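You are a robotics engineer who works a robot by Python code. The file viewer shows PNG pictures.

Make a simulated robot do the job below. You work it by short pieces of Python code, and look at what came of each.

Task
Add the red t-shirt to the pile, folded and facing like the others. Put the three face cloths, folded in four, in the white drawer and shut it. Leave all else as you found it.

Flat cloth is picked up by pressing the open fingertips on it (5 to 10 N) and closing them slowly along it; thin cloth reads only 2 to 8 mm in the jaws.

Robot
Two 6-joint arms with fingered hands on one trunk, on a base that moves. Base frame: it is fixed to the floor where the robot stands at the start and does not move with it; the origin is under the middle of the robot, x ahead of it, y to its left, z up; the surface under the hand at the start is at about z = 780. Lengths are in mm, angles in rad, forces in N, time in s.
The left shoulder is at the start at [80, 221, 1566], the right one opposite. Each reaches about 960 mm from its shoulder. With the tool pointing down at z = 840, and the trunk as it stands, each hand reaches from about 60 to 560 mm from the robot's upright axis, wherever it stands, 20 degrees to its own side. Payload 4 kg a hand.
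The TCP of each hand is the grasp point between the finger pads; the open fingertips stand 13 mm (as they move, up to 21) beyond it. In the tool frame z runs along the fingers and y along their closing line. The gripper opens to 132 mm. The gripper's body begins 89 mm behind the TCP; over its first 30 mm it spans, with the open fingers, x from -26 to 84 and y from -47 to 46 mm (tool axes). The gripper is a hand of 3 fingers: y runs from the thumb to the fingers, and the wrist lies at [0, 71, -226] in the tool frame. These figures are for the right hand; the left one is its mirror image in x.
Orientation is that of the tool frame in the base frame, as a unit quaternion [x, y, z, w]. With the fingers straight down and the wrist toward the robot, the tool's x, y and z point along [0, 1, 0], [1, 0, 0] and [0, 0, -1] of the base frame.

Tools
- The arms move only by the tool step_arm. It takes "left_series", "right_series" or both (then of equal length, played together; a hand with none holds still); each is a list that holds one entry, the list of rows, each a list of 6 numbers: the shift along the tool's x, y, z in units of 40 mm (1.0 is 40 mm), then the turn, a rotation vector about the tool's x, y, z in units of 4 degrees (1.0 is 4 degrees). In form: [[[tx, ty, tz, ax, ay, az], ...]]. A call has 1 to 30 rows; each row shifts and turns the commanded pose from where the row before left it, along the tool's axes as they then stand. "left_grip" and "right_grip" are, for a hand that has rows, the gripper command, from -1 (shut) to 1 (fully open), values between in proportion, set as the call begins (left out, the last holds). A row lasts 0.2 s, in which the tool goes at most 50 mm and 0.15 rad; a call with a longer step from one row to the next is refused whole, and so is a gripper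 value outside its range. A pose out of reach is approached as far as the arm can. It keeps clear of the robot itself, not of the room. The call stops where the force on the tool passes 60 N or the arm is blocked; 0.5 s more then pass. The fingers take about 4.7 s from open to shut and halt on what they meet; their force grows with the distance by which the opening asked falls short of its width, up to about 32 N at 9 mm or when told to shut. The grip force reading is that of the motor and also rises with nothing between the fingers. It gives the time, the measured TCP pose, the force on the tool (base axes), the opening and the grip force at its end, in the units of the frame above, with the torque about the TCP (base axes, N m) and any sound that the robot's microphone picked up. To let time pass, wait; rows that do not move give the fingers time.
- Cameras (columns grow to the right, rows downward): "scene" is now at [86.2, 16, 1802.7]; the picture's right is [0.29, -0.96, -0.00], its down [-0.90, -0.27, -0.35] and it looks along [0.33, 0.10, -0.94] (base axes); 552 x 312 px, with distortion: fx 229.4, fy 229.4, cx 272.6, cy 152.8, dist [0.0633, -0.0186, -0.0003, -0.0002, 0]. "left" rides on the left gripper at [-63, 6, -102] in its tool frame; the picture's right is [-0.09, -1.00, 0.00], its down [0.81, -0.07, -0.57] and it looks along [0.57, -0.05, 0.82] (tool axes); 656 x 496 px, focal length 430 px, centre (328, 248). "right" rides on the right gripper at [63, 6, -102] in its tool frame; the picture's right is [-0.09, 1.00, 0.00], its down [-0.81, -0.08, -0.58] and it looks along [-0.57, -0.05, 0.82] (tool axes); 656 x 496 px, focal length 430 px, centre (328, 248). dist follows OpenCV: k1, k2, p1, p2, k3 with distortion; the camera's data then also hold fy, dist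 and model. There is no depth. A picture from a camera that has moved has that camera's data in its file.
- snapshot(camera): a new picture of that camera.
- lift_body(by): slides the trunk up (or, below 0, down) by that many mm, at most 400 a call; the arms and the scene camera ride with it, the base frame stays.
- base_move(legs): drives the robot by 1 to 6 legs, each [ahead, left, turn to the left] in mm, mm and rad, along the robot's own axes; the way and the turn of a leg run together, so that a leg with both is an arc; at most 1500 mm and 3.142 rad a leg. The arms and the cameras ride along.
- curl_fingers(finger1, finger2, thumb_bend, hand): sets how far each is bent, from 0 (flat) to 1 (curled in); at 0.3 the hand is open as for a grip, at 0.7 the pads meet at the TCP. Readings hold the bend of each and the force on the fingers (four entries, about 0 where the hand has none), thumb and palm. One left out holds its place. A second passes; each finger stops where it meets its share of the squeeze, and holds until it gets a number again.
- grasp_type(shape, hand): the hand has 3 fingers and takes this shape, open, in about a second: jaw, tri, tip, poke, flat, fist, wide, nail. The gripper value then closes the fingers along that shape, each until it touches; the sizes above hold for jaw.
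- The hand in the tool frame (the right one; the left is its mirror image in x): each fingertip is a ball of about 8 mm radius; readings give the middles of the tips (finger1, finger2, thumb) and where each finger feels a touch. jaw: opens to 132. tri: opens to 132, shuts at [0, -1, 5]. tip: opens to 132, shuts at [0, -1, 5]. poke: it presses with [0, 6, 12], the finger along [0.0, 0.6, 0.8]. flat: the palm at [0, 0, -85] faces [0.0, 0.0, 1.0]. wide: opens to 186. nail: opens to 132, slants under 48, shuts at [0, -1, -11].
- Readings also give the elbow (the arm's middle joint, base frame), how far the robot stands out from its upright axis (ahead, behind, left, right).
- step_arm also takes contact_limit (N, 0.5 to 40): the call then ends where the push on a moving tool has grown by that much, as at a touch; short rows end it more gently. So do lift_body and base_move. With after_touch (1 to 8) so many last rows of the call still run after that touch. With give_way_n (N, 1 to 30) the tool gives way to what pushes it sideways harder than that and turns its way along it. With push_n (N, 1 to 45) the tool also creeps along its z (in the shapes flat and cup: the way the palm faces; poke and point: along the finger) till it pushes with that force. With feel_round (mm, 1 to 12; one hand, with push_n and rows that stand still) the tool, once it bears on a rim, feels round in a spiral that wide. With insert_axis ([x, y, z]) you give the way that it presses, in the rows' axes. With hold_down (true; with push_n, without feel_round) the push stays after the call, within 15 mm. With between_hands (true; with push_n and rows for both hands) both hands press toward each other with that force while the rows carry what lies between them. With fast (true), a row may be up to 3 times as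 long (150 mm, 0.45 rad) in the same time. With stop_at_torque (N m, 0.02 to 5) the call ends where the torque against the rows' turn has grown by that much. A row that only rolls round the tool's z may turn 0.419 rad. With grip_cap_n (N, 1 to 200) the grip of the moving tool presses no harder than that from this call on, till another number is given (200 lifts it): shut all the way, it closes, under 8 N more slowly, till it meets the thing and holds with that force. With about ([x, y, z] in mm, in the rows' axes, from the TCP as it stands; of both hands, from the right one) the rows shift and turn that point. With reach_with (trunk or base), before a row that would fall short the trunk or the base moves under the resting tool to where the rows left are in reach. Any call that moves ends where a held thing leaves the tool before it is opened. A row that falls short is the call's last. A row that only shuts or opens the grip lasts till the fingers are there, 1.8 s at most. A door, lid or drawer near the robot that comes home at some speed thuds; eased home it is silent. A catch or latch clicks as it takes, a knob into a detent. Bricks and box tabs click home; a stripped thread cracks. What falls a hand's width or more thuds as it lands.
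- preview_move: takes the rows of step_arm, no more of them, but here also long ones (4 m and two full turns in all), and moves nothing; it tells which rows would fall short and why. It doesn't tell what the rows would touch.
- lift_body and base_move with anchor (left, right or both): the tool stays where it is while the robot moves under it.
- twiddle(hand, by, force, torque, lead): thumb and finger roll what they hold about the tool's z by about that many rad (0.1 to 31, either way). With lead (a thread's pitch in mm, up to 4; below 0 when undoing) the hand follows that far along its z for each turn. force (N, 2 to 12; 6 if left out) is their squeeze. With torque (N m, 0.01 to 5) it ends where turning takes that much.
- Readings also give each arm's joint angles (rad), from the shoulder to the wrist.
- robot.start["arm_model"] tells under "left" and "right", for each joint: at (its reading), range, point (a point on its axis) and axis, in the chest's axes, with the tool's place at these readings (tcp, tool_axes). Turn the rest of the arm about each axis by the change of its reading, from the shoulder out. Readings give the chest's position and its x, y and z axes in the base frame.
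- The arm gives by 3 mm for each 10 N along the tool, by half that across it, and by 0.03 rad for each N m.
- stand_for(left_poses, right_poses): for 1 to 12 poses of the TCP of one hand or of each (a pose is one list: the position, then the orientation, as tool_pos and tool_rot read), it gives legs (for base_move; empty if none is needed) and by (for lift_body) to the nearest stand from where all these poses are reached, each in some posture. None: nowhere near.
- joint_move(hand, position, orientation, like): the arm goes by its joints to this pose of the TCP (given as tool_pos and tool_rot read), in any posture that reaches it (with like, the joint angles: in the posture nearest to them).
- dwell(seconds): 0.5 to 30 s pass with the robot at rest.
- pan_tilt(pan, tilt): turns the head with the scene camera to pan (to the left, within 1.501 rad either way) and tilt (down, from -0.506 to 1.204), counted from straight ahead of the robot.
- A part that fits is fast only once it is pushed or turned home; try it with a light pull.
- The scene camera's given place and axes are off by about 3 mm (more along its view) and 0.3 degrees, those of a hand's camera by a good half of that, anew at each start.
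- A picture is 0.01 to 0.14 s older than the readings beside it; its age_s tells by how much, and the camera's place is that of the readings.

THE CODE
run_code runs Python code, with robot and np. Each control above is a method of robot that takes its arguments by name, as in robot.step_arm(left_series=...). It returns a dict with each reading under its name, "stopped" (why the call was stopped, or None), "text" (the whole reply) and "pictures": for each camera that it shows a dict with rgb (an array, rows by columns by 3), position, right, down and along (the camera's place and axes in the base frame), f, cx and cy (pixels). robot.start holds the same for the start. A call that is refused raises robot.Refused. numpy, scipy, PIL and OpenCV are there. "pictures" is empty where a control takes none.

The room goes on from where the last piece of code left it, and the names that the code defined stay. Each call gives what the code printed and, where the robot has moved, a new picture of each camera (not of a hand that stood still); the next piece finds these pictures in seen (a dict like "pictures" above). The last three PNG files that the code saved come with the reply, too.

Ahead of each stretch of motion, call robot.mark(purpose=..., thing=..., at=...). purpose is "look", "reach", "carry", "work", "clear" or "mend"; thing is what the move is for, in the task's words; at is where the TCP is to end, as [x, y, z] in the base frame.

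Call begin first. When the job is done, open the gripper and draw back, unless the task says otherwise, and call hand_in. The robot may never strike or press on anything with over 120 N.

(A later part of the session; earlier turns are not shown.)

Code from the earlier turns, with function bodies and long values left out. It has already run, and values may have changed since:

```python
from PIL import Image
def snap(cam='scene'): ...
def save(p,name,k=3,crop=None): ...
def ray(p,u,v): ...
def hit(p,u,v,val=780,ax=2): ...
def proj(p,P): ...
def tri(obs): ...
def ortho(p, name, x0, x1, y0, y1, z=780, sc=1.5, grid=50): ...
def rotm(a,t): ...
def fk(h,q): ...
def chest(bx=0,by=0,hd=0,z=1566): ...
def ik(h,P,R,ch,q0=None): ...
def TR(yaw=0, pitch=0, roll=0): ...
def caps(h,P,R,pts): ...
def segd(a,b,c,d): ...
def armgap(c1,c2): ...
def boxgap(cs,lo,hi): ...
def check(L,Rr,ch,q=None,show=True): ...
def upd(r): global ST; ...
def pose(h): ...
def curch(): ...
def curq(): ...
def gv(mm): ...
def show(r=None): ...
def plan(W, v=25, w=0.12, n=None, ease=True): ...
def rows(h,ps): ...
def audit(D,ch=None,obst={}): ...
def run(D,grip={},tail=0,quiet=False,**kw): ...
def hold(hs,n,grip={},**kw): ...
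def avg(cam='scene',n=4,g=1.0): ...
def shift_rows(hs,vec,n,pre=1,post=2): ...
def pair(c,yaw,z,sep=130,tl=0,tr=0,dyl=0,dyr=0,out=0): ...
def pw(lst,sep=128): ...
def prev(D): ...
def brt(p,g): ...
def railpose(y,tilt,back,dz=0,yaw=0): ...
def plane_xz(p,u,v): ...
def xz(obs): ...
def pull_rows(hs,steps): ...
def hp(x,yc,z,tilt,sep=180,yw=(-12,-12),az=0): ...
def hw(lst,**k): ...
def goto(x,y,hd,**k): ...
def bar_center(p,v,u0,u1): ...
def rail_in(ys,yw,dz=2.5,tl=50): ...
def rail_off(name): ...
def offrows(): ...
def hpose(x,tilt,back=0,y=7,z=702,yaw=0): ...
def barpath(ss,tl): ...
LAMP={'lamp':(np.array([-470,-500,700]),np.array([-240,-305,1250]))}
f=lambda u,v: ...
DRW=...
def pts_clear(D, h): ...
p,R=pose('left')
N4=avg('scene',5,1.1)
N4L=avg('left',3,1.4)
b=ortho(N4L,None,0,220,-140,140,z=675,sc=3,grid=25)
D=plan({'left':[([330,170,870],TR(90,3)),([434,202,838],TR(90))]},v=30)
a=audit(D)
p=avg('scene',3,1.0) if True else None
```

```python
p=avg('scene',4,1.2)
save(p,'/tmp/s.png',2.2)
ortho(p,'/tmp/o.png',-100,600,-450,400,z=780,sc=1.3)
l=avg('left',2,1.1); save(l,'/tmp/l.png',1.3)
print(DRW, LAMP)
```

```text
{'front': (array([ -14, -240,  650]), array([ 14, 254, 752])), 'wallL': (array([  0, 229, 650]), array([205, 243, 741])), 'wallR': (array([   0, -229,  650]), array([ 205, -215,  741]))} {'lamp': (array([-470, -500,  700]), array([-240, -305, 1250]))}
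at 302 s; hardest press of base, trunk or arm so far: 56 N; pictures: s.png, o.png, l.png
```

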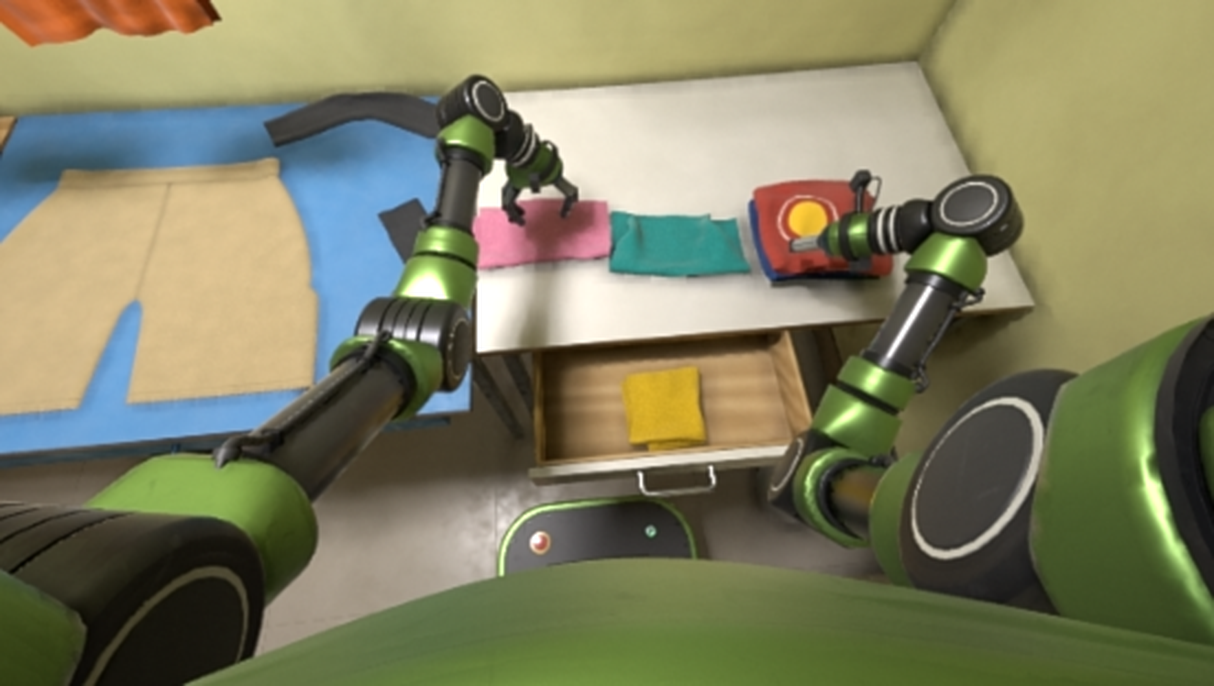

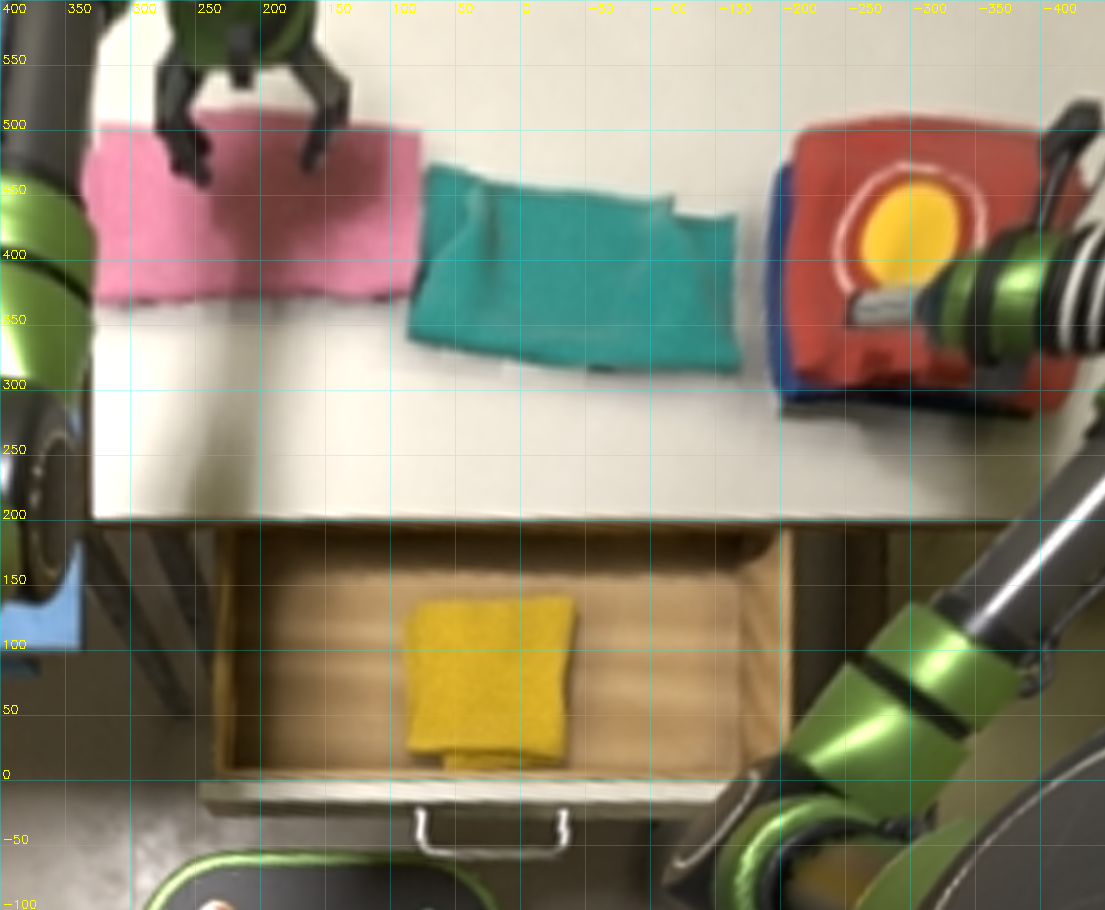

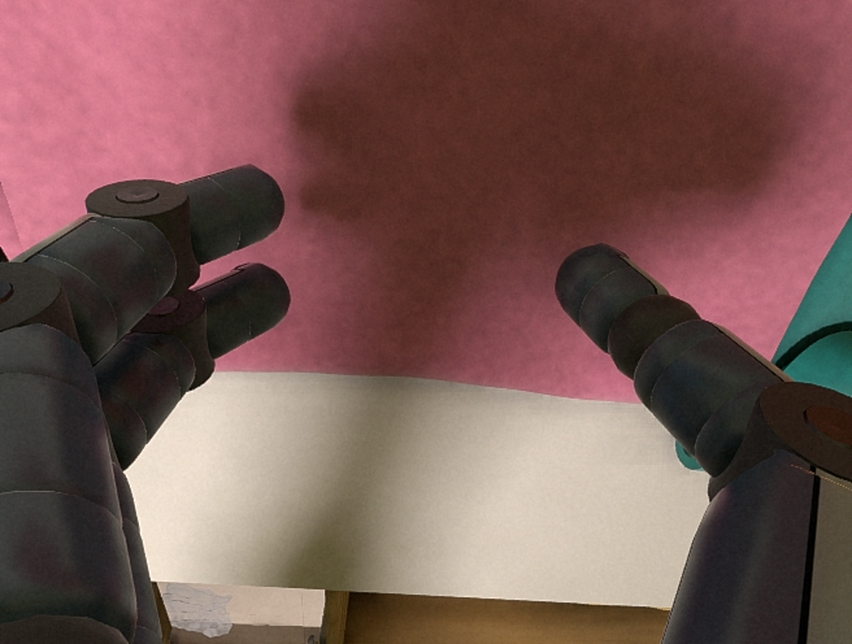

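```python
robot.mark(purpose='reach',thing='pink face cloth',at=[436,202,799])
D=plan({'left':[((436,202,801),TR(90))]},v=14)
assert prev(D); run(D,quiet=True)
r=hold(['left'],4,push_n=7)
r=hold(['left'],12,{'left':0},push_n=7,grip_cap_n=200)
robot.mark(purpose='carry',thing='pink face cloth',at=[425,202,930])
P,R=pose('left')
D=plan({'left':[((P[0],P[1],850),TR(90,2)),((425,202,930),TR(90,10))]},v=16)
audit(D,obst=LAMP); assert prev(D); r=run(D)
p=avg('scene',3,1.2); save(p,'/tmp/s.png',4,(150,40,400,240))
```

```text
every row is in reach
left fingertips at the last pose, as now bent (base frame): [[448.0, 240.0, 795.0], [424.0, 240.0, 795.0], [436.0, 163.0, 797.0]]
t 304.5 stopped: None base [-235.1, 154.3, 0.011] chest z 1339.1
  l [436.5, 201.4, 800.1] [-0.003, 1.0, -0.002, 0.0] F [0.2, -0.2, 5.6] gap 59.6 gf 0.1 ff [0.1, 0.0, 0.0, 0.0, 0.0, 0.0] tips [[-11.9, 38.3, 5.3], [12.2, 37.5, 4.8], [-0.6, -39.0, 4.7]]
  r [281.6, -230.0, 899.7] [0.97, 0.0, 0.241, -0.002] F [-0.6, 0.6, 0.1] gap 32.4 gf 0.0 ff [0.1, 0.1, 0.1, 0.1, 0.0, 0.1] tips [[12.1, 23.7, 4.9], [-11.8, 24.1, 5.7], [0.4, -25.2, 4.2]]
   ["left joints allow a turn about the tool's z of: [0.698, -1.047]", 'hardest press of base, trunk or arm so far: 56 N', 'stops so far: 2']
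t 309.7 stopped: None base [-235.1, 154.3, 0.011] chest z 1339.1
  l [436.5, 201.6, 799.6] [-0.003, 1.0, -0.002, 0.001] F [1.0, 1.4, 7.0] gap 4.0 gf 31.8 ff [0.0, 0.0, 0.0, 0.0, 0.0, 0.0] tips [[-11.7, 12.0, 5.3], [12.6, 10.9, 5.1], [-0.4, -8.1, 4.2]]
  r [281.7, -229.9, 899.9] [0.97, 0.0, 0.241, -0.002] F [-0.8, 0.7, 0.1] gap 32.4 gf 0.1 ff [0.1, 0.0, 0.1, 0.0, 0.1, 0.0] tips [[12.1, 23.7, 4.9], [-11.8, 24.1, 5.7], [0.4, -25.2, 4.2]]
   ["left joints allow a turn about the tool's z of: [0.698, -1.047]", 'hardest press of base, trunk or arm so far: 56 N', 'stops so far: 2']
audit n=11 {'err': 0.0, 'mg': 0.04, 'gap': 308.49, 'rail': 126.82, 'tab': 42.61, 'dq': 0.07, 'lamp': 178.37} {'left': array([-0.19,  0.55,  1.47,  0.66, -1.67,  1.88]), 'right': array([ 0.62,  0.13,  1.93,  0.92, -1.97,  1.19])}
every row is in reach
left fingertips at the last pose, as now bent (base frame): [[437.0, 215.0, 924.0], [414.0, 215.0, 920.0], [425.0, 195.0, 923.0]]
t 312.4 stopped: None base [-235.1, 154.3, 0.011] chest z 1339.0
  l [425.1, 201.8, 926.8] [0.0, 0.997, -0.001, 0.083] F [0.1, 0.8, -0.5] gap 4.0 gf 32.1 ff [0.1, 0.0, 0.0, 0.0, 0.0, 0.0] tips [[-11.7, 12.0, 5.3], [12.6, 10.9, 5.1], [-0.4, -8.1, 4.2]]
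  r [282.0, -230.0, 899.7] [0.97, 0.0, 0.241, -0.002] F [-1.0, 0.5, 0.3] gap 32.4 gf 0.1 ff [0.0, 0.0, 0.0, 0.0, 0.0, 0.0] tips [[12.1, 23.7, 4.9], [-11.8, 24.1, 5.7], [0.4, -25.2, 4.2]]
   ["left joints allow a turn about the tool's z of: [0.524, -1.047]", 'hardest press of base, trunk or arm so far: 56 N', 'stops so far: 2']
at 313 s; hardest press of base, trunk or arm so far: 56 N; pictures: scene, left, s.png
```

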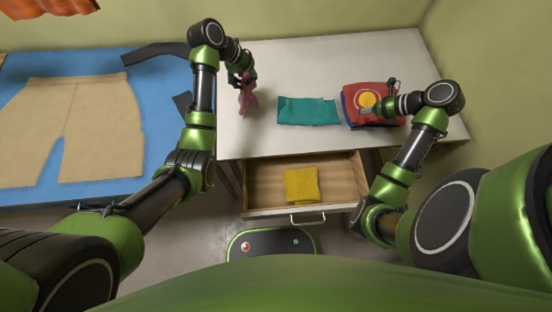

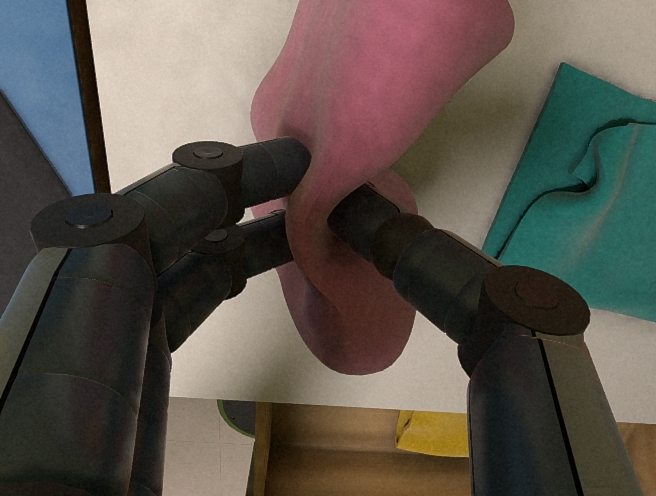

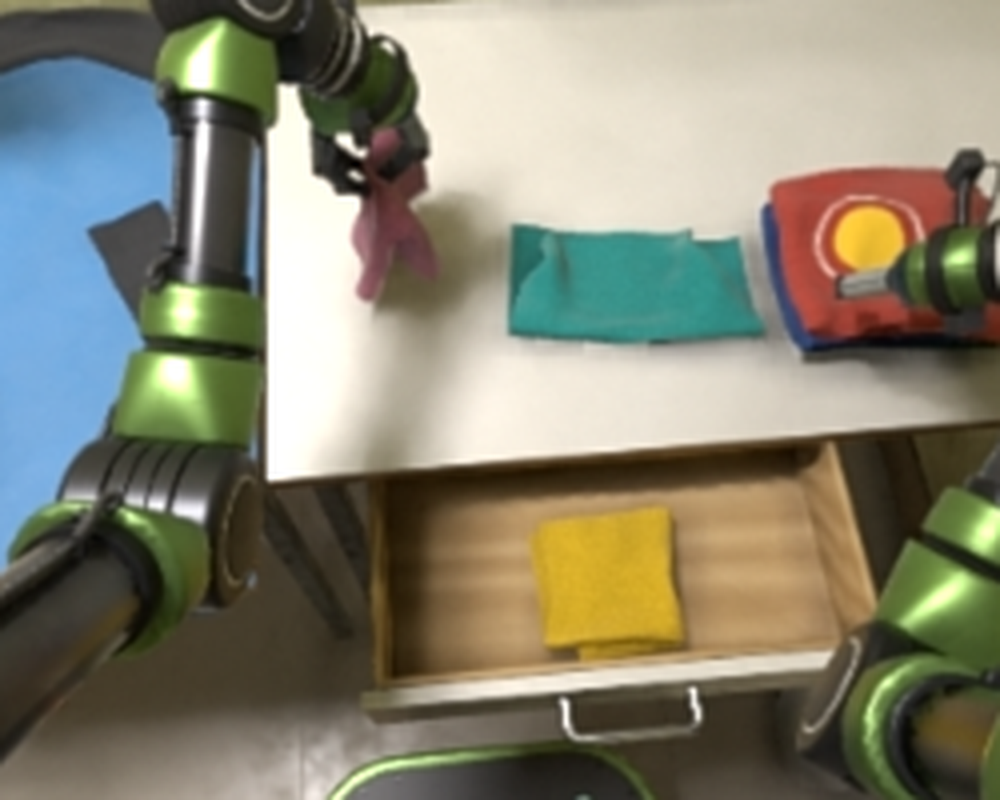

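```python
W1=[((300,235,935),TR(90,14)),((130,275,925),TR(90,14)),((102,280,850),TR(90,8)),((100,272,795),TR(90,6))]
D1=plan({'left':W1},v=26)
audit(D1,obst=LAMP); pts_clear(D1,'left'); prev(D1)
W2=W1+[((100,205,785),TR(90,4,5)),((99,152,748),TR(90,3,14)),((98,118,708),TR(90,2,20)),((98,106,692),TR(90,2,22))]
D2=plan({'left':W2},v=30)
audit(D2,obst=LAMP); pts_clear(D2,'left'); prev(D2)
```

```text
audit n=19 {'err': 0.0, 'mg': 0.04, 'gap': 309.03, 'rail': 141.13, 'tab': 87.88, 'dq': 0.12, 'lamp': 178.62} {'left': array([-0.14, -0.38,  2.19,  0.68, -1.58,  1.76]), 'right': array([ 0.62,  0.13,  1.93,  0.92, -1.97,  1.19])}
{'front': 85, 'wallL': 43, 'wallR': 432, 'table': 93, 'floor': 123}
every row is in reach
left fingertips at the last pose, as now bent (base frame): [[113.0, 287.0, 790.0], [89.0, 287.0, 787.0], [101.0, 267.0, 789.0]]
audit n=24 {'err': 0.0, 'mg': 0.04, 'gap': 156.81, 'rail': 142.37, 'tab': 21.67, 'dq': 0.16, 'lamp': 178.62} {'left': array([-0.87, -0.  ,  1.58,  0.19, -1.32,  2.39]), 'right': array([ 0.62,  0.13,  1.93,  0.92, -1.97,  1.19])}
{'front': 50, 'wallL': 32, 'wallR': 236, 'table': 25, 'floor': 16}
every row is in reach
left fingertips at the last pose, as now bent (base frame): [[110.0, 121.0, 690.0], [86.0, 122.0, 690.0], [98.0, 103.0, 683.0]]
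at 314 s; hardest press of base, trunk or arm so far: 56 N; pictures: scene
```

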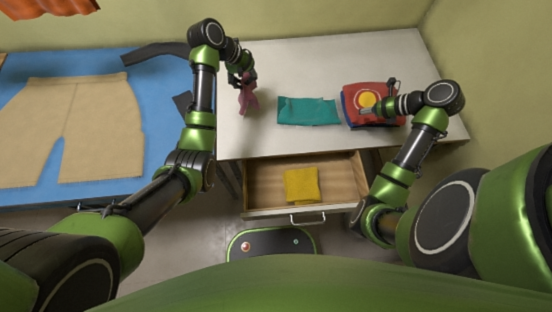

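```python
robot.mark(purpose='carry',thing='pink face cloth',at=[98,106,692])
W=[((300,235,935),TR(90,14)),((130,275,925),TR(90,14)),((102,282,850),TR(90,8)),((100,270,797),TR(90,6)),((100,205,785),TR(90,4,5)),((99,165,760),TR(90,3,12))]
D=plan({'left':W},v=25)
audit(D,obst=LAMP); pts_clear(D,'left'); assert prev(D); r=run(D)
p=avg('scene',3,1.3); save(p,'/tmp/s.png',5,(170,110,370,240))
```

```text
audit n=25 {'err': 0.0, 'mg': 0.04, 'gap': 204.14, 'rail': 140.49, 'tab': 69.07, 'dq': 0.13, 'lamp': 178.62} {'left': array([-0.66, -0.19,  1.96,  0.36, -1.44,  2.21]), 'right': array([ 0.62,  0.13,  1.93,  0.92, -1.97,  1.19])}
{'front': 75, 'wallL': 32, 'wallR': 313, 'table': 78, 'floor': 85}
every row is in reach
left fingertips at the last pose, as now bent (base frame): [[111.0, 180.0, 757.0], [87.0, 181.0, 755.0], [99.0, 161.0, 753.0]]
t 320.2 stopped: None base [-235.1, 154.3, 0.011] chest z 1339.1
  l [98.9, 167.2, 758.4] [0.006, 0.994, 0.106, 0.028] F [0.3, 0.3, -0.2] gap 4.1 gf 32.3 ff [0.0, 0.0, 0.0, 0.1, 0.0, 0.0] tips [[-11.8, 13.4, 4.5], [12.6, 10.9, 5.1], [0.3, -8.1, 3.4]]
  r [281.8, -230.0, 899.6] [0.97, 0.0, 0.241, -0.002] F [-0.8, 0.4, 0.0] gap 32.4 gf 0.1 ff [0.1, 0.0, 0.0, 0.1, 0.0, 0.0] tips [[12.1, 23.7, 4.9], [-11.8, 24.1, 5.7], [0.4, -25.2, 4.2]]
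   ["left joints allow a turn about the tool's z of: [0.873, -0.698]", 'hardest press of base, trunk or arm so far: 56 N', 'stops so far: 2']
at 320 s; hardest press of base, trunk or arm so far: 56 N; pictures: scene, left, s.png
```

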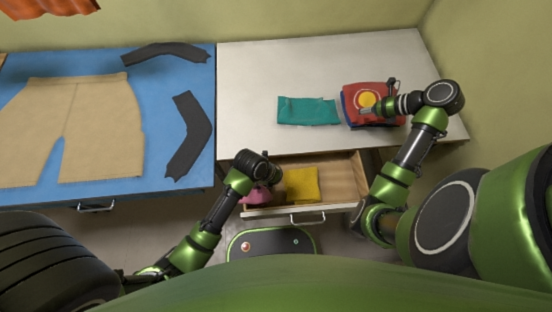

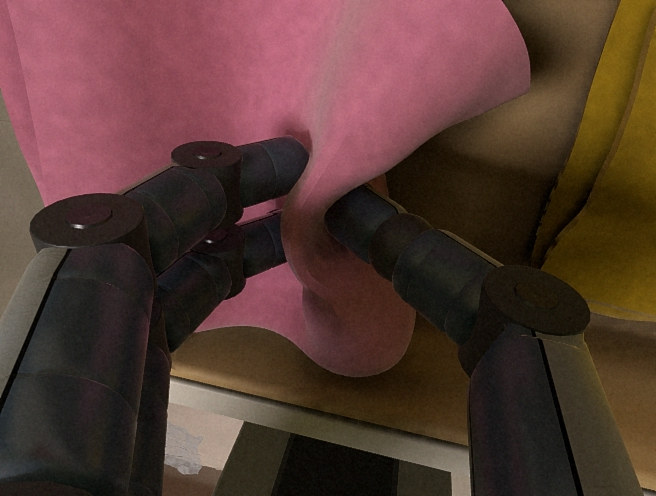

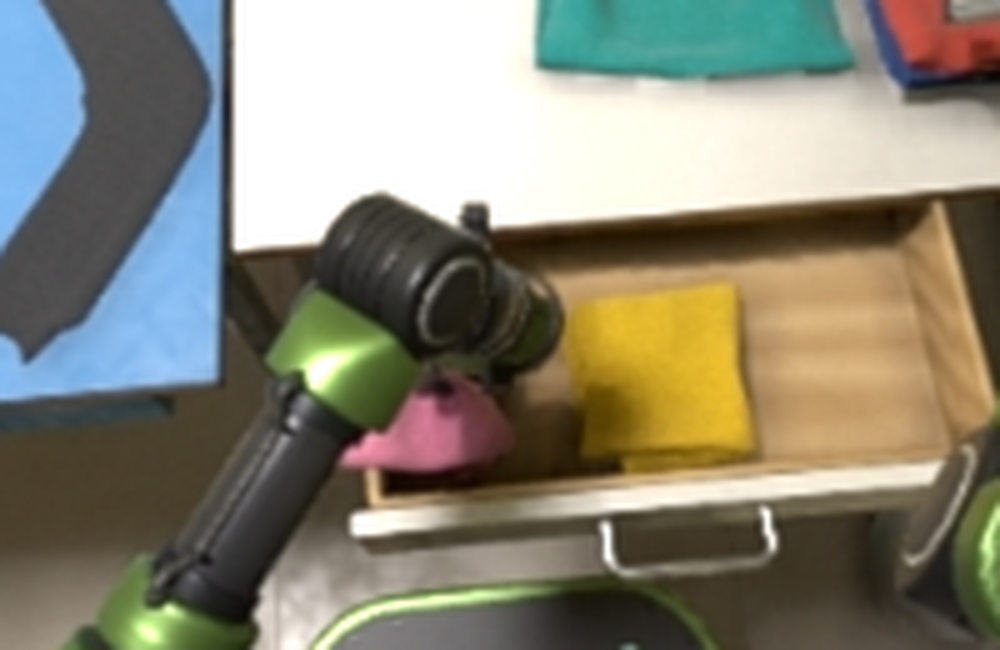

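```python
W=[((99,130,732),TR(90,2,18)),((99,114,708),TR(90,2,21)),((99,112,692),TR(90,2,22))]
D=plan({'left':W},v=11)
audit(D,obst=LAMP); pts_clear(D,'left'); assert prev(D); r=run(D,contact_limit=8)
p=avg('scene',3,1.5); save(p,'/tmp/s.png',5,(170,110,370,240))
```

```text
audit n=11 {'err': 0.0, 'mg': 0.04, 'gap': 162.54, 'rail': 297.81, 'tab': 20.72, 'dq': 0.05, 'lamp': 178.01} {'left': array([-0.85, -0.01,  1.58,  0.19, -1.32,  2.38]), 'right': array([ 0.62,  0.13,  1.92,  0.92, -1.97,  1.19])}
{'front': 51, 'wallL': 46, 'wallR': 242, 'table': 24, 'floor': 16}
every row is in reach
left fingertips at the last pose, as now bent (base frame): [[112.0, 126.0, 693.0], [88.0, 126.0, 691.0], [100.0, 106.0, 686.0]]
t 324.6 stopped: None base [-235.1, 154.3, 0.011] chest z 1339.1
  l [99.2, 112.8, 692.0] [0.002, 0.982, 0.188, 0.018] F [0.8, -0.5, 1.5] gap 4.1 gf 31.9 ff [0.0, 0.0, 0.0, 0.0, 0.1, 0.0] tips [[-11.7, 13.1, 6.9], [12.7, 13.4, 4.9], [-0.3, -7.3, 2.7]]
  r [281.8, -230.2, 899.6] [0.97, 0.0, 0.241, -0.002] F [-0.6, 0.8, 0.2] gap 32.4 gf 0.0 ff [0.1, 0.0, 0.1, 0.0, 0.1, 0.1] tips [[12.1, 23.7, 4.9], [-11.8, 24.1, 5.7], [0.4, -25.2, 4.2]]
   ["left joints allow a turn about the tool's z of: [1.222, -0.524]", 'hardest press of base, trunk or arm so far: 56 N', 'stops so far: 2']
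at 325 s; hardest press of base, trunk or arm so far: 56 N; pictures: scene, left, s.png
```

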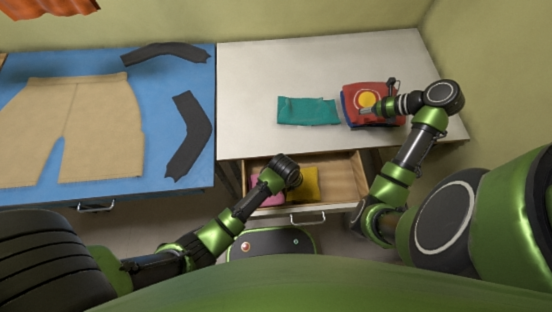

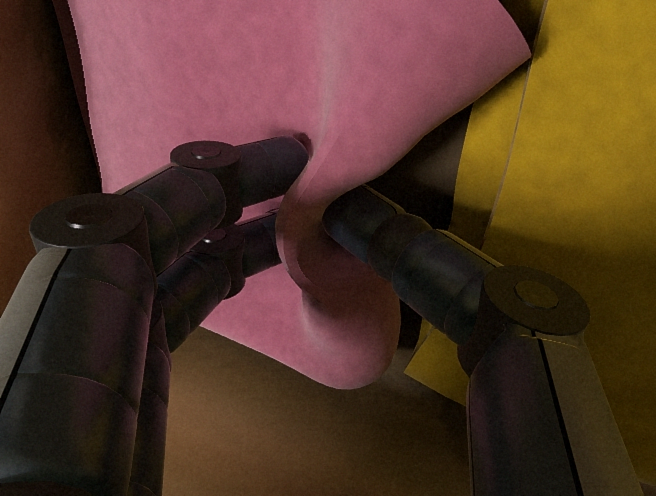

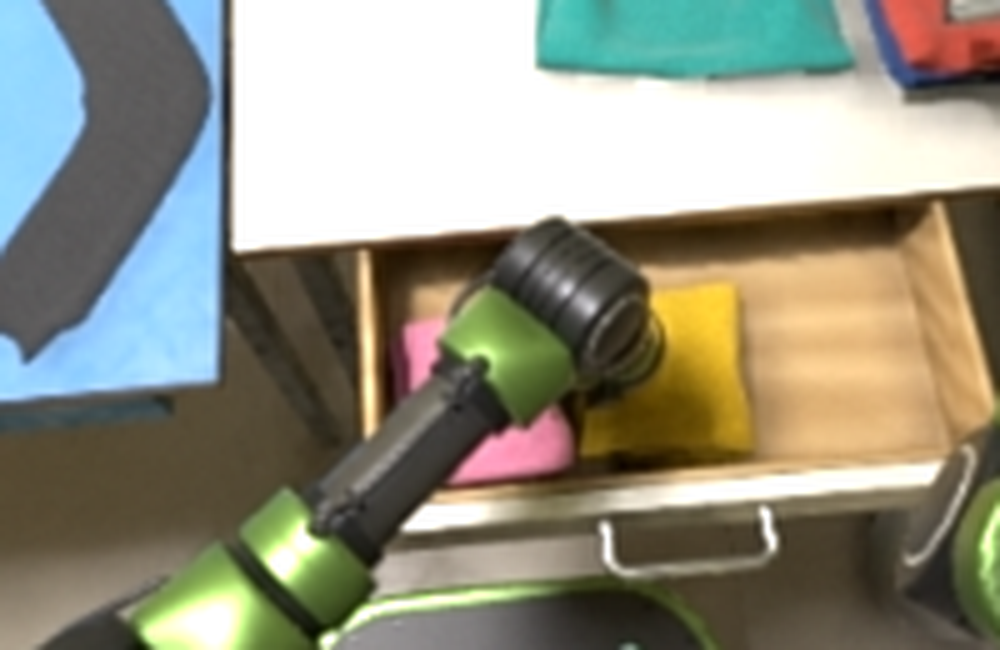

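```python
robot.mark(purpose='clear',thing='pink face cloth',at=[90,330,880])
D=plan({'left':[((99,108,697),TR(90,2,22)),((99,102,706),TR(90,2,22))]},n=7,ease=False)
assert prev(D); r=run(D,{'left':40},quiet=True)
D=plan({'left':[((98,98,740),TR(90,3,18)),((96,110,800),TR(90,6,8))]},v=16)
audit(D,obst=LAMP); pts_clear(D,'left'); assert prev(D); r=run(D)
Dn=plan({'left':[((70,300,860),TR(90,8,0))],'right':[((386,-44,850),TR(-95,4))]},v=22)
audit(Dn,obst=LAMP); prev(Dn)
```

```text
every row is in reach
left fingertips at the last pose, as now bent (base frame): [[112.0, 116.0, 706.0], [88.0, 116.0, 706.0], [100.0, 96.0, 700.0]]
audit n=9 {'err': 0.0, 'mg': 0.04, 'gap': 148.99, 'rail': 297.81, 'tab': 30.05, 'dq': 0.06, 'lamp': 177.86} {'left': array([-0.78, -0.14,  2.02,  0.33, -1.42,  2.33]), 'right': array([ 0.62,  0.13,  1.93,  0.92, -1.97,  1.19])}
{'front': 60, 'wallL': 83, 'wallR': 232, 'table': 33, 'floor': 34}
every row is in reach
left fingertips at the last pose, as now bent (base frame): [[109.0, 138.0, 800.0], [85.0, 138.0, 798.0], [97.0, 81.0, 792.0]]
t 328.7 stopped: None base [-235.1, 154.3, 0.011] chest z 1339.1
  l [96.5, 109.5, 800.0] [0.003, 0.996, 0.069, 0.05] F [0.5, 0.1, 0.0] gap 40.1 gf 0.1 ff [0.0, 0.0, 0.0, 0.0, 0.0, 0.0] tips [[-11.5, 28.3, 6.0], [11.7, 27.6, 5.2], [0.1, -29.1, 4.1]]
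  r [281.8, -230.0, 899.7] [0.97, 0.0, 0.241, -0.002] F [-1.1, 0.3, 0.3] gap 32.4 gf 0.1 ff [0.0, 0.1, 0.1, 0.0, 0.0, 0.1] tips [[12.1, 23.7, 4.9], [-11.8, 24.1, 5.7], [0.4, -25.2, 4.2]]
   ["left joints allow a turn about the tool's z of: [0.873, -0.524]", 'hardest press of base, trunk or arm so far: 56 N', 'stops so far: 2']
audit n=12 {'err': 0.0, 'mg': 0.05, 'gap': 157.88, 'rail': 178.33, 'tab': 87.85, 'dq': 0.1, 'lamp': 179.37} {'left': array([-0.03, -0.46,  2.43,  0.71, -1.75,  1.75]), 'right': array([ 0.1 ,  0.41,  1.46,  0.72, -1.75,  1.72])}
every row is in reach
left fingertips at the last pose, as now bent (base frame): [[83.0, 328.0, 856.0], [59.0, 328.0, 854.0], [71.0, 271.0, 857.0]]
right fingertips at the last pose, as now bent (base frame): [[396.0, -69.0, 846.0], [372.0, -67.0, 844.0], [389.0, -19.0, 846.0]]
at 329 s; hardest press of base, trunk or arm so far: 56 N; pictures: scene, left
```

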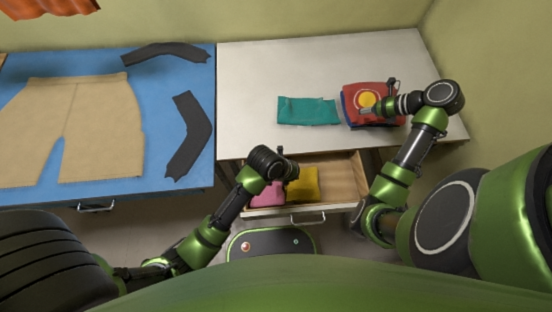

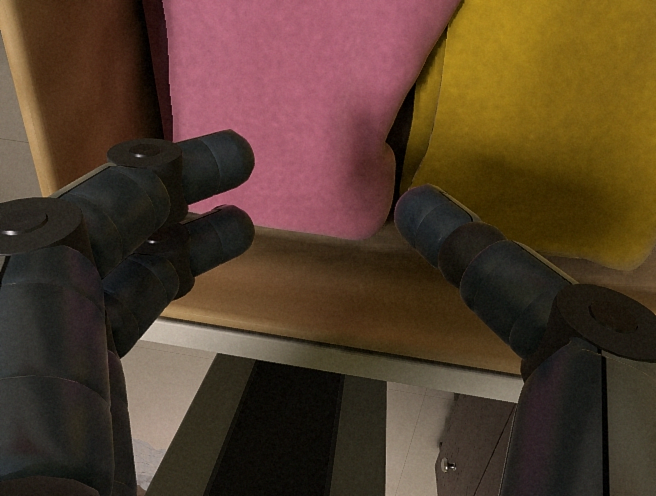

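```python
robot.mark(purpose='reach',thing='teal face cloth',at=[386,-44,845])
D=plan({'left':[((85,210,835),TR(90,7,4)),((70,320,850),TR(90,8,0))],'right':[((340,-125,895),TR(-93,15)),((386,-44,845),TR(-95,2))]},v=20)
audit(D,obst=LAMP); assert prev(D); r=run(D,{'right':60})
p=avg('scene',4,1.5); save(p,'/tmp/s.png',5,(190,70,400,240))
ortho(p,'/tmp/o.png',-20,260,-260,280,z=672,sc=2.2)
```

```text
audit n=14 {'err': 0.0, 'mg': 0.05, 'gap': 156.92, 'rail': 174.3, 'tab': 82.96, 'dq': 0.11, 'lamp': 179.31} {'left': array([ 0.07, -0.47,  2.4 ,  0.73, -1.79,  1.66]), 'right': array([ 0.1 ,  0.43,  1.41,  0.71, -1.75,  1.72])}
every row is in reach
left fingertips at the last pose, as now bent (base frame): [[84.0, 348.0, 846.0], [60.0, 348.0, 844.0], [71.0, 291.0, 847.0]]
right fingertips at the last pose, as now bent (base frame): [[396.0, -69.0, 840.0], [372.0, -67.0, 839.0], [389.0, -19.0, 841.0]]
t 332.2 stopped: None base [-235.1, 154.3, 0.011] chest z 1339.1
  l [70.9, 320.6, 850.7] [0.002, 0.998, 0.002, 0.069] F [0.3, 0.5, 0.1] gap 40.1 gf 0.0 ff [0.0, 0.1, 0.1, 0.0, 0.1, 0.0] tips [[-11.5, 28.3, 6.0], [11.7, 27.6, 5.2], [0.1, -29.1, 4.1]]
  r [386.2, -43.8, 844.2] [0.999, -0.045, 0.017, 0.0] F [-0.2, 0.2, 0.4] gap 59.4 gf 0.1 ff [0.0, 0.0, 0.1, 0.0, 0.0, 0.0] tips [[12.5, 37.9, 5.5], [-12.6, 37.4, 5.0], [0.2, -39.0, 4.2]]
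   ["left joints allow a turn about the tool's z of: [0.175, -1.222]", "right joints allow a turn about the tool's z of: [1.222, -0.349]", 'hardest press of base, trunk or arm so far: 56 N', 'stops so far: 2']
at 332 s; hardest press of base, trunk or arm so far: 56 N; pictures: scene, right, left, s.png, o.png
```

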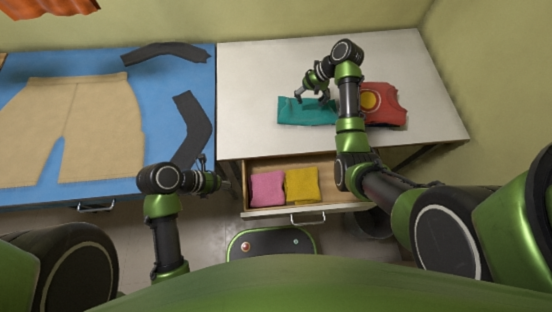

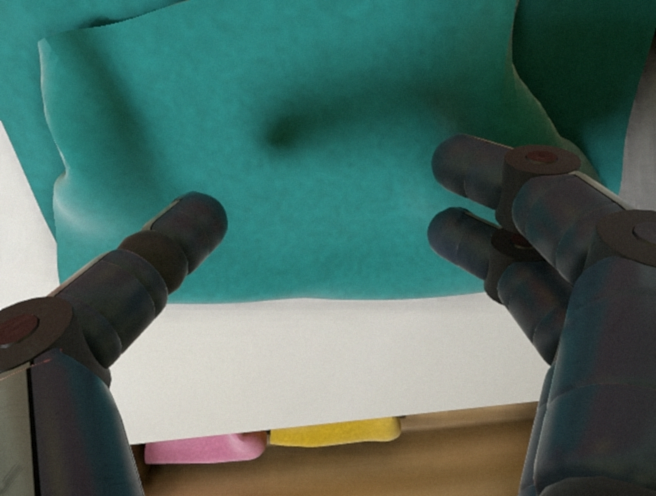

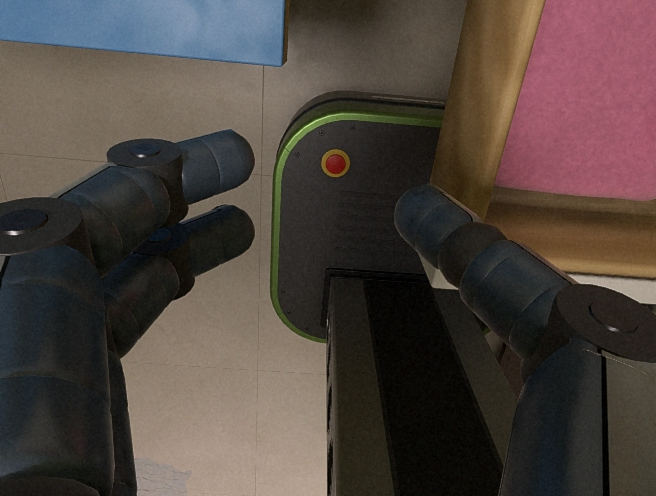

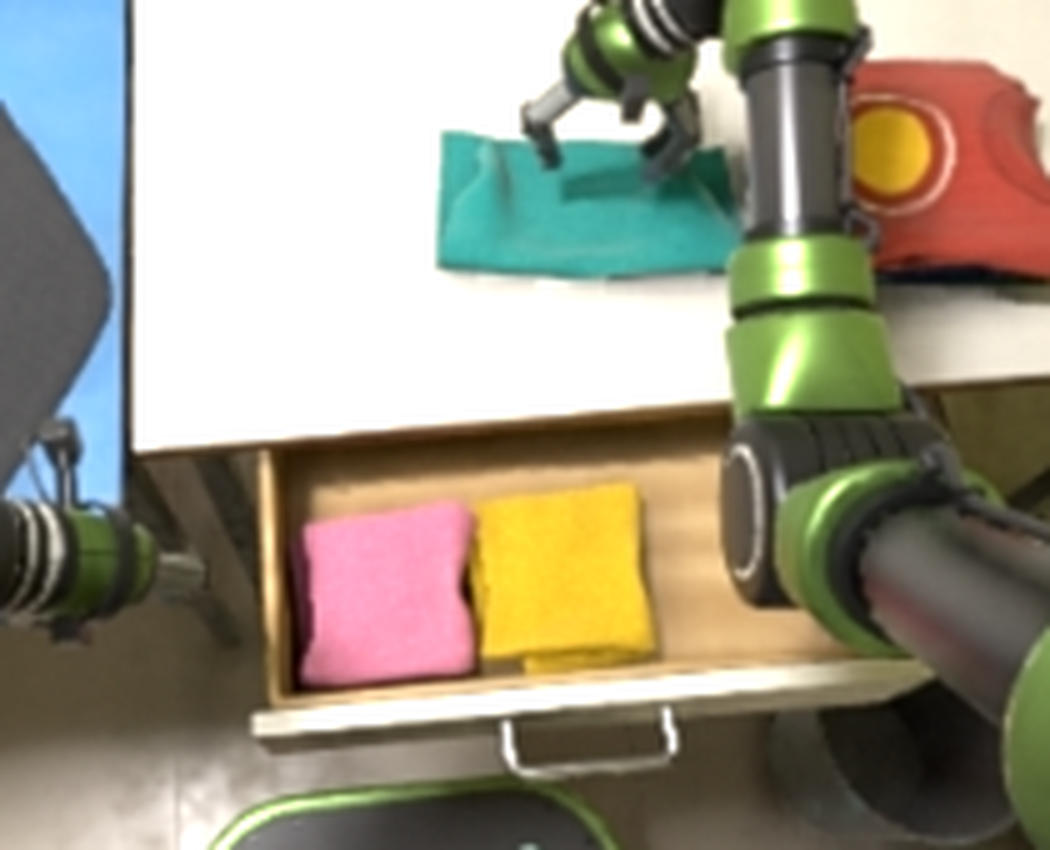

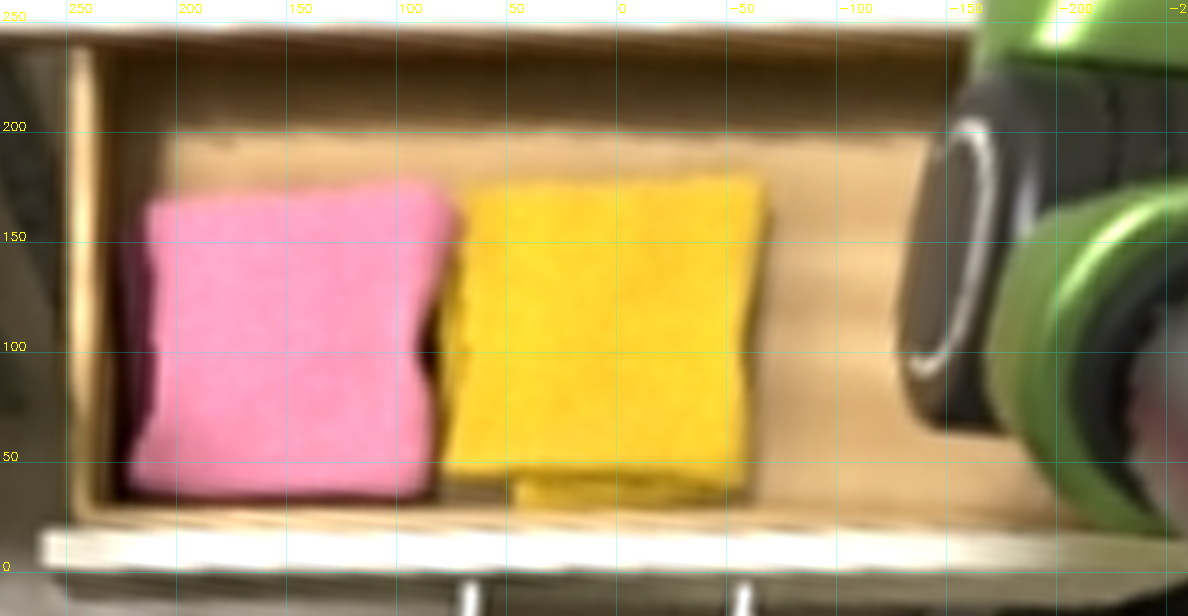

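```python
robot.mark(purpose='reach',thing='teal face cloth',at=[386,-44,800])
D=plan({'right':[((386,-44,801.5),TR(-95))]},v=14)
assert prev(D); run(D,quiet=True)
r=hold(['right'],4,push_n=7)
r=hold(['right'],12,{'right':0},push_n=7,grip_cap_n=200)
robot.mark(purpose='carry',thing='teal face cloth',at=[375,-44,940])
P,R=pose('right')
D=plan({'right':[((P[0],P[1],850),TR(-95,2)),((378,-44,940),TR(-93,12))]},v=16)
audit(D,obst=LAMP); assert prev(D); r=run(D)
p=avg('scene',4,1.3); save(p,'/tmp/s.png',7,(250,40,390,160))
```

```text
every row is in reach
right fingertips at the last pose, as now bent (base frame): [[395.0, -83.0, 797.0], [371.0, -80.0, 797.0], [390.0, -5.0, 798.0]]
t 335.2 stopped: None base [-235.1, 154.3, 0.011] chest z 1339.1
  l [70.8, 320.7, 850.6] [0.002, 0.998, 0.002, 0.069] F [0.1, 0.5, -0.1] gap 40.1 gf 0.0 ff [0.0, 0.0, 0.0, 0.0, 0.1, 0.0] tips [[-11.5, 28.3, 6.0], [11.7, 27.6, 5.2], [0.1, -29.1, 4.1]]
  r [386.7, -43.7, 800.1] [0.999, -0.044, 0.001, 0.001] F [-0.3, 1.0, 5.1] gap 59.6 gf 0.1 ff [0.0, 0.0, 0.0, 0.0, 0.0, 0.0] tips [[12.0, 37.8, 5.7], [-12.1, 37.5, 4.4], [0.2, -39.0, 4.2]]
   ["right joints allow a turn about the tool's z of: [1.222, -0.524]", 'hardest press of base, trunk or arm so far: 56 N', 'stops so far: 2']
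t 340.2 stopped: None base [-235.1, 154.3, 0.011] chest z 1339.1
  l [70.8, 320.6, 850.6] [0.002, 0.998, 0.002, 0.069] F [0.2, 0.6, 0.0] gap 40.1 gf 0.1 ff [0.0, 0.0, 0.0, 0.0, 0.1, 0.1] tips [[-11.5, 28.3, 6.0], [11.7, 27.6, 5.2], [0.1, -29.1, 4.1]]
  r [387.1, -44.1, 799.1] [0.999, -0.044, 0.003, 0.002] F [0.2, -0.4, 6.8] gap 7.9 gf 31.9 ff [0.1, 0.0, 0.1, 0.0, 0.0, 0.0] tips [[12.1, 9.4, 5.2], [-11.6, 8.6, 3.6], [-0.4, -11.8, 2.9]]
   ["right joints allow a turn about the tool's z of: [1.222, -0.698]", 'hardest press of base, trunk or arm so far: 56 N', 'stops so far: 2']
audit n=11 {'err': 0.0, 'mg': 0.14, 'gap': 289.67, 'rail': 167.58, 'tab': 42.48, 'dq': 0.06, 'lamp': 198.73} {'left': array([ 0.07, -0.46,  2.4 ,  0.72, -1.79,  1.66]), 'right': array([ 0.11,  0.39,  1.75,  0.76, -1.87,  1.78])}
every row is in reach
right fingertips at the last pose, as now bent (base frame): [[390.0, -55.0, 934.0], [366.0, -53.0, 930.0], [379.0, -32.0, 934.0]]
t 342.9 stopped: None base [-235.1, 154.3, 0.011] chest z 1339.1
  l [71.0, 320.5, 850.7] [0.002, 0.998, 0.002, 0.069] F [-0.2, 0.7, -0.2] gap 40.1 gf 0.0 ff [0.1, 0.1, 0.0, 0.0, 0.0, 0.0] tips [[-11.5, 28.3, 6.0], [11.7, 27.6, 5.2], [0.1, -29.1, 4.1]]
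  r [377.9, -44.3, 936.8] [0.994, -0.027, 0.104, -0.003] F [-0.4, 0.2, -0.1] gap 7.9 gf 32.1 ff [0.0, 0.0, 0.0, 0.0, 0.0, 0.0] tips [[12.1, 9.4, 5.2], [-11.6, 8.6, 3.6], [-0.4, -11.8, 2.9]]
   ["right joints allow a turn about the tool's z of: [1.222, -0.175]", 'hardest press of base, trunk or arm so far: 56 N', 'stops so far: 2']
at 344 s; hardest press of base, trunk or arm so far: 56 N; pictures: scene, right, s.png
```

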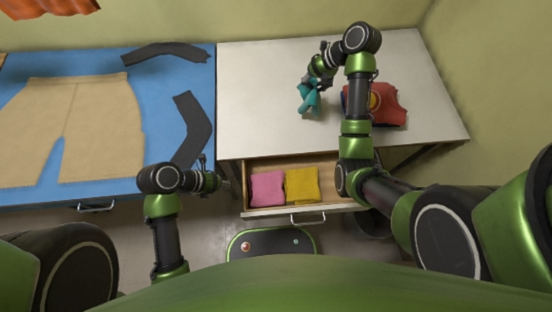

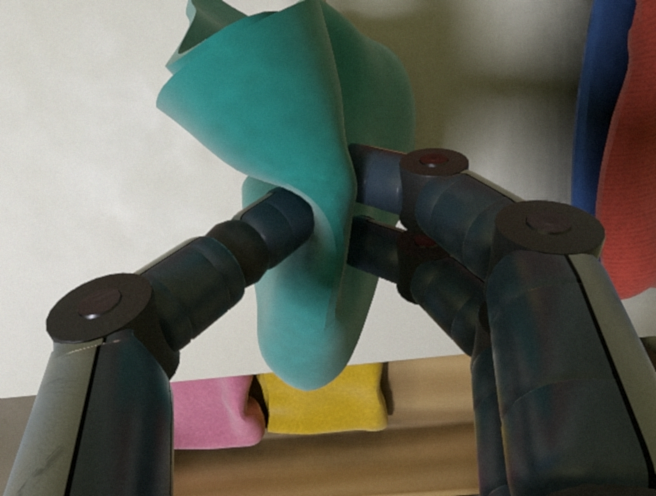

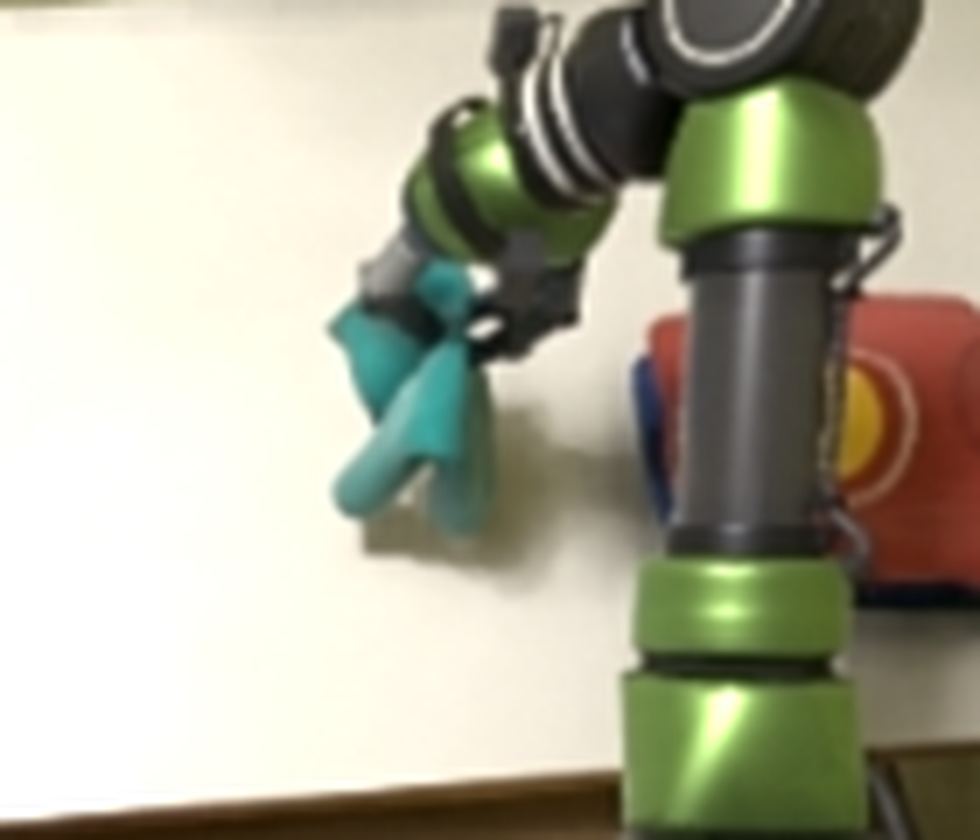

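```python
print(pose('right')[0],pose('left')[0])
rr=avg('right',3,1.3); save(rr,'/tmp/r.png',3,(120,0,460,400))
W=[((250,-130,945),TR(-90,16)),((125,-245,930),TR(-90,16)),((102,-268,850),TR(-90,10)),((100,-256,797),TR(-90,7)),((100,-191,785),TR(-90,4,-5)),((99,-151,760),TR(-90,3,-12))]
D=plan({'right':W},v=25)
audit(D,obst=LAMP); pts_clear(D,'right'); prev(D)
W2=W+[((99,-116,732),TR(-90,2,-18)),((99,-100,708),TR(-90,2,-21)),((99,-98,692),TR(-90,2,-22))]
D2=plan({'right':W2},v=30)
audit(D2,obst=LAMP); pts_clear(D2,'right'); prev(D2)
```

```text
[377.9 -44.3 936.8] [ 71.  320.5 850.7]
  short right 5 [ 275. -111.  945.] [ 0.3   0.15  2.1   0.85 -2.01  1.67] 8
  short right 6 [ 256. -125.  945.] [ 0.35  0.09  2.15  0.87 -2.01  1.63] 14
  short right 7 [ 237. -140.  945.] [ 0.41  0.04  2.2   0.87 -2.01  1.59] 21
  short right 8 [ 217. -157.  944.] [ 0.47 -0.02  2.25  0.88 -2.01  1.54] 29
  short right 9 [ 197. -176.  943.] [ 0.54 -0.07  2.29  0.88 -2.01  1.48] 37
  short right 10 [ 177. -194.  941.] [ 0.61 -0.11  2.32  0.87 -2.01  1.41] 45
  short right 11 [ 159. -212.  939.] [ 0.67 -0.16  2.34  0.85 -2.01  1.34] 53
  short right 12 [ 143. -228.  936.] [ 0.73 -0.19  2.35  0.84 -2.01  1.28] 60
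  short right 13 [ 130. -240.  932.] [ 0.78 -0.21  2.35  0.82 -2.01  1.22] 65
  short right 14 [ 120. -250.  925.] [ 0.8  -0.23  2.34  0.79 -2.01  1.18] 68
  short right 15 [ 112. -258.  906.] [ 0.82 -0.23  2.3   0.75 -2.01  1.13] 68
  short right 16 [ 106. -265.  879.] [ 0.84 -0.23  2.23  0.71 -2.01  1.07] 64
  short right 17 [ 102. -268.  852.] [ 0.84 -0.22  2.16  0.67 -2.01  1.03] 59
  short right 18 [ 101. -266.  825.] [ 0.83 -0.21  2.08  0.64 -2.01  1.  ] 51
  short right 19 [ 100. -259.  801.] [ 0.82 -0.19  2.02  0.62 -2.01  0.99] 42
  short right 20 [ 100. -246.  793.] [ 0.78 -0.2   2.01  0.61 -2.01  1.01] 35
  short right 21 [ 100. -221.  790.] [ 0.71 -0.23  2.04  0.59 -2.01  1.07] 25
  short right 22 [ 100. -194.  786.] [ 0.63 -0.25  2.06  0.59 -2.01  1.14] 15
audit n=26 {'err': 68.32, 'mg': 0.0, 'gap': 276.32, 'rail': 184.33, 'tab': 69.07, 'dq': 0.08, 'lamp': 172.48} {'left': array([ 0.07, -0.46,  2.4 ,  0.72, -1.79,  1.66]), 'right': array([ 0.42, -0.31,  2.06,  0.49, -1.89,  1.25])}
{'front': 75, 'wallL': 313, 'wallR': 32, 'table': 78, 'floor': 85}
right hand would fall short: row 6, 7, 8, 9, 10, 11, 12, 13, 14, 15 (row 6: joint 5 at its end (1 is at the shoulder); short by 25.0 mm and 0.017 rad; another posture of the arm reaches the last pose; with reach_with the robot looks for a place from which the rows are in reach)
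right fingertips at the last pose, as now bent (base frame): [[111.0, -163.0, 758.0], [87.0, -162.0, 758.0], [99.0, -141.0, 755.0]]
  short right 4 [ 279. -108.  945.] [ 0.3   0.16  2.09  0.85 -2.01  1.68] 7
  short right 5 [ 256. -126.  945.] [ 0.36  0.09  2.16  0.87 -2.01  1.63] 15
  short right 6 [ 233. -144.  945.] [ 0.42  0.02  2.22  0.88 -2.01  1.58] 23
  short right 7 [ 208. -166.  944.] [ 0.5  -0.04  2.27  0.88 -2.01  1.51] 33
  short right 8 [ 184. -188.  942.] [ 0.58 -0.1   2.31  0.87 -2.01  1.43] 43
  short right 9 [ 161. -210.  939.] [ 0.66 -0.15  2.34  0.86 -2.01  1.35] 52
  short right 10 [ 142. -229.  935.] [ 0.73 -0.19  2.35  0.84 -2.01  1.27] 60
  short right 11 [ 127. -243.  931.] [ 0.79 -0.22  2.35  0.82 -2.01  1.21] 66
  short right 12 [ 116. -254.  917.] [ 0.81 -0.23  2.33  0.77 -2.01  1.16] 69
  short right 13 [ 108. -263.  887.] [ 0.83 -0.23  2.25  0.72 -2.01  1.09] 66
  short right 14 [ 102. -268.  855.] [ 0.84 -0.22  2.16  0.67 -2.01  1.03] 59
  short right 15 [ 101. -265.  823.] [ 0.83 -0.2   2.07  0.64 -2.01  1.  ] 50
  short right 16 [ 100. -257.  798.] [ 0.81 -0.19  2.01  0.62 -2.01  0.99] 40
  short right 17 [ 100. -235.  791.] [ 0.75 -0.22  2.03  0.6  -2.01  1.04] 30
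  short right 18 [ 100. -201.  787.] [ 0.65 -0.25  2.06  0.59 -2.01  1.12] 18
audit n=25 {'err': 68.92, 'mg': 0.0, 'gap': 276.34, 'rail': 185.28, 'tab': 20.72, 'dq': 0.15, 'lamp': 172.43} {'left': array([ 0.07, -0.46,  2.4 ,  0.72, -1.79,  1.66]), 'right': array([ 0.06, -0.35,  1.9 ,  0.32, -1.54,  1.49])}
{'front': 51, 'wallL': 242, 'wallR': 32, 'table': 24, 'floor': 16}
right hand would fall short: row 5, 6, 7, 8, 9, 10, 11, 12, 13 (row 5: joint 5 at its end (1 is at the shoulder); short by 20.0 mm and 0.017 rad; another posture of the arm reaches the last pose; with reach_with the robot looks for a place from which the rows are in reach)
right fingertips at the last pose, as now bent (base frame): [[111.0, -110.0, 692.0], [87.0, -109.0, 692.0], [99.0, -89.0, 685.0]]
at 344 s; hardest press of base, trunk or arm so far: 56 N; pictures: scene, r.png
```

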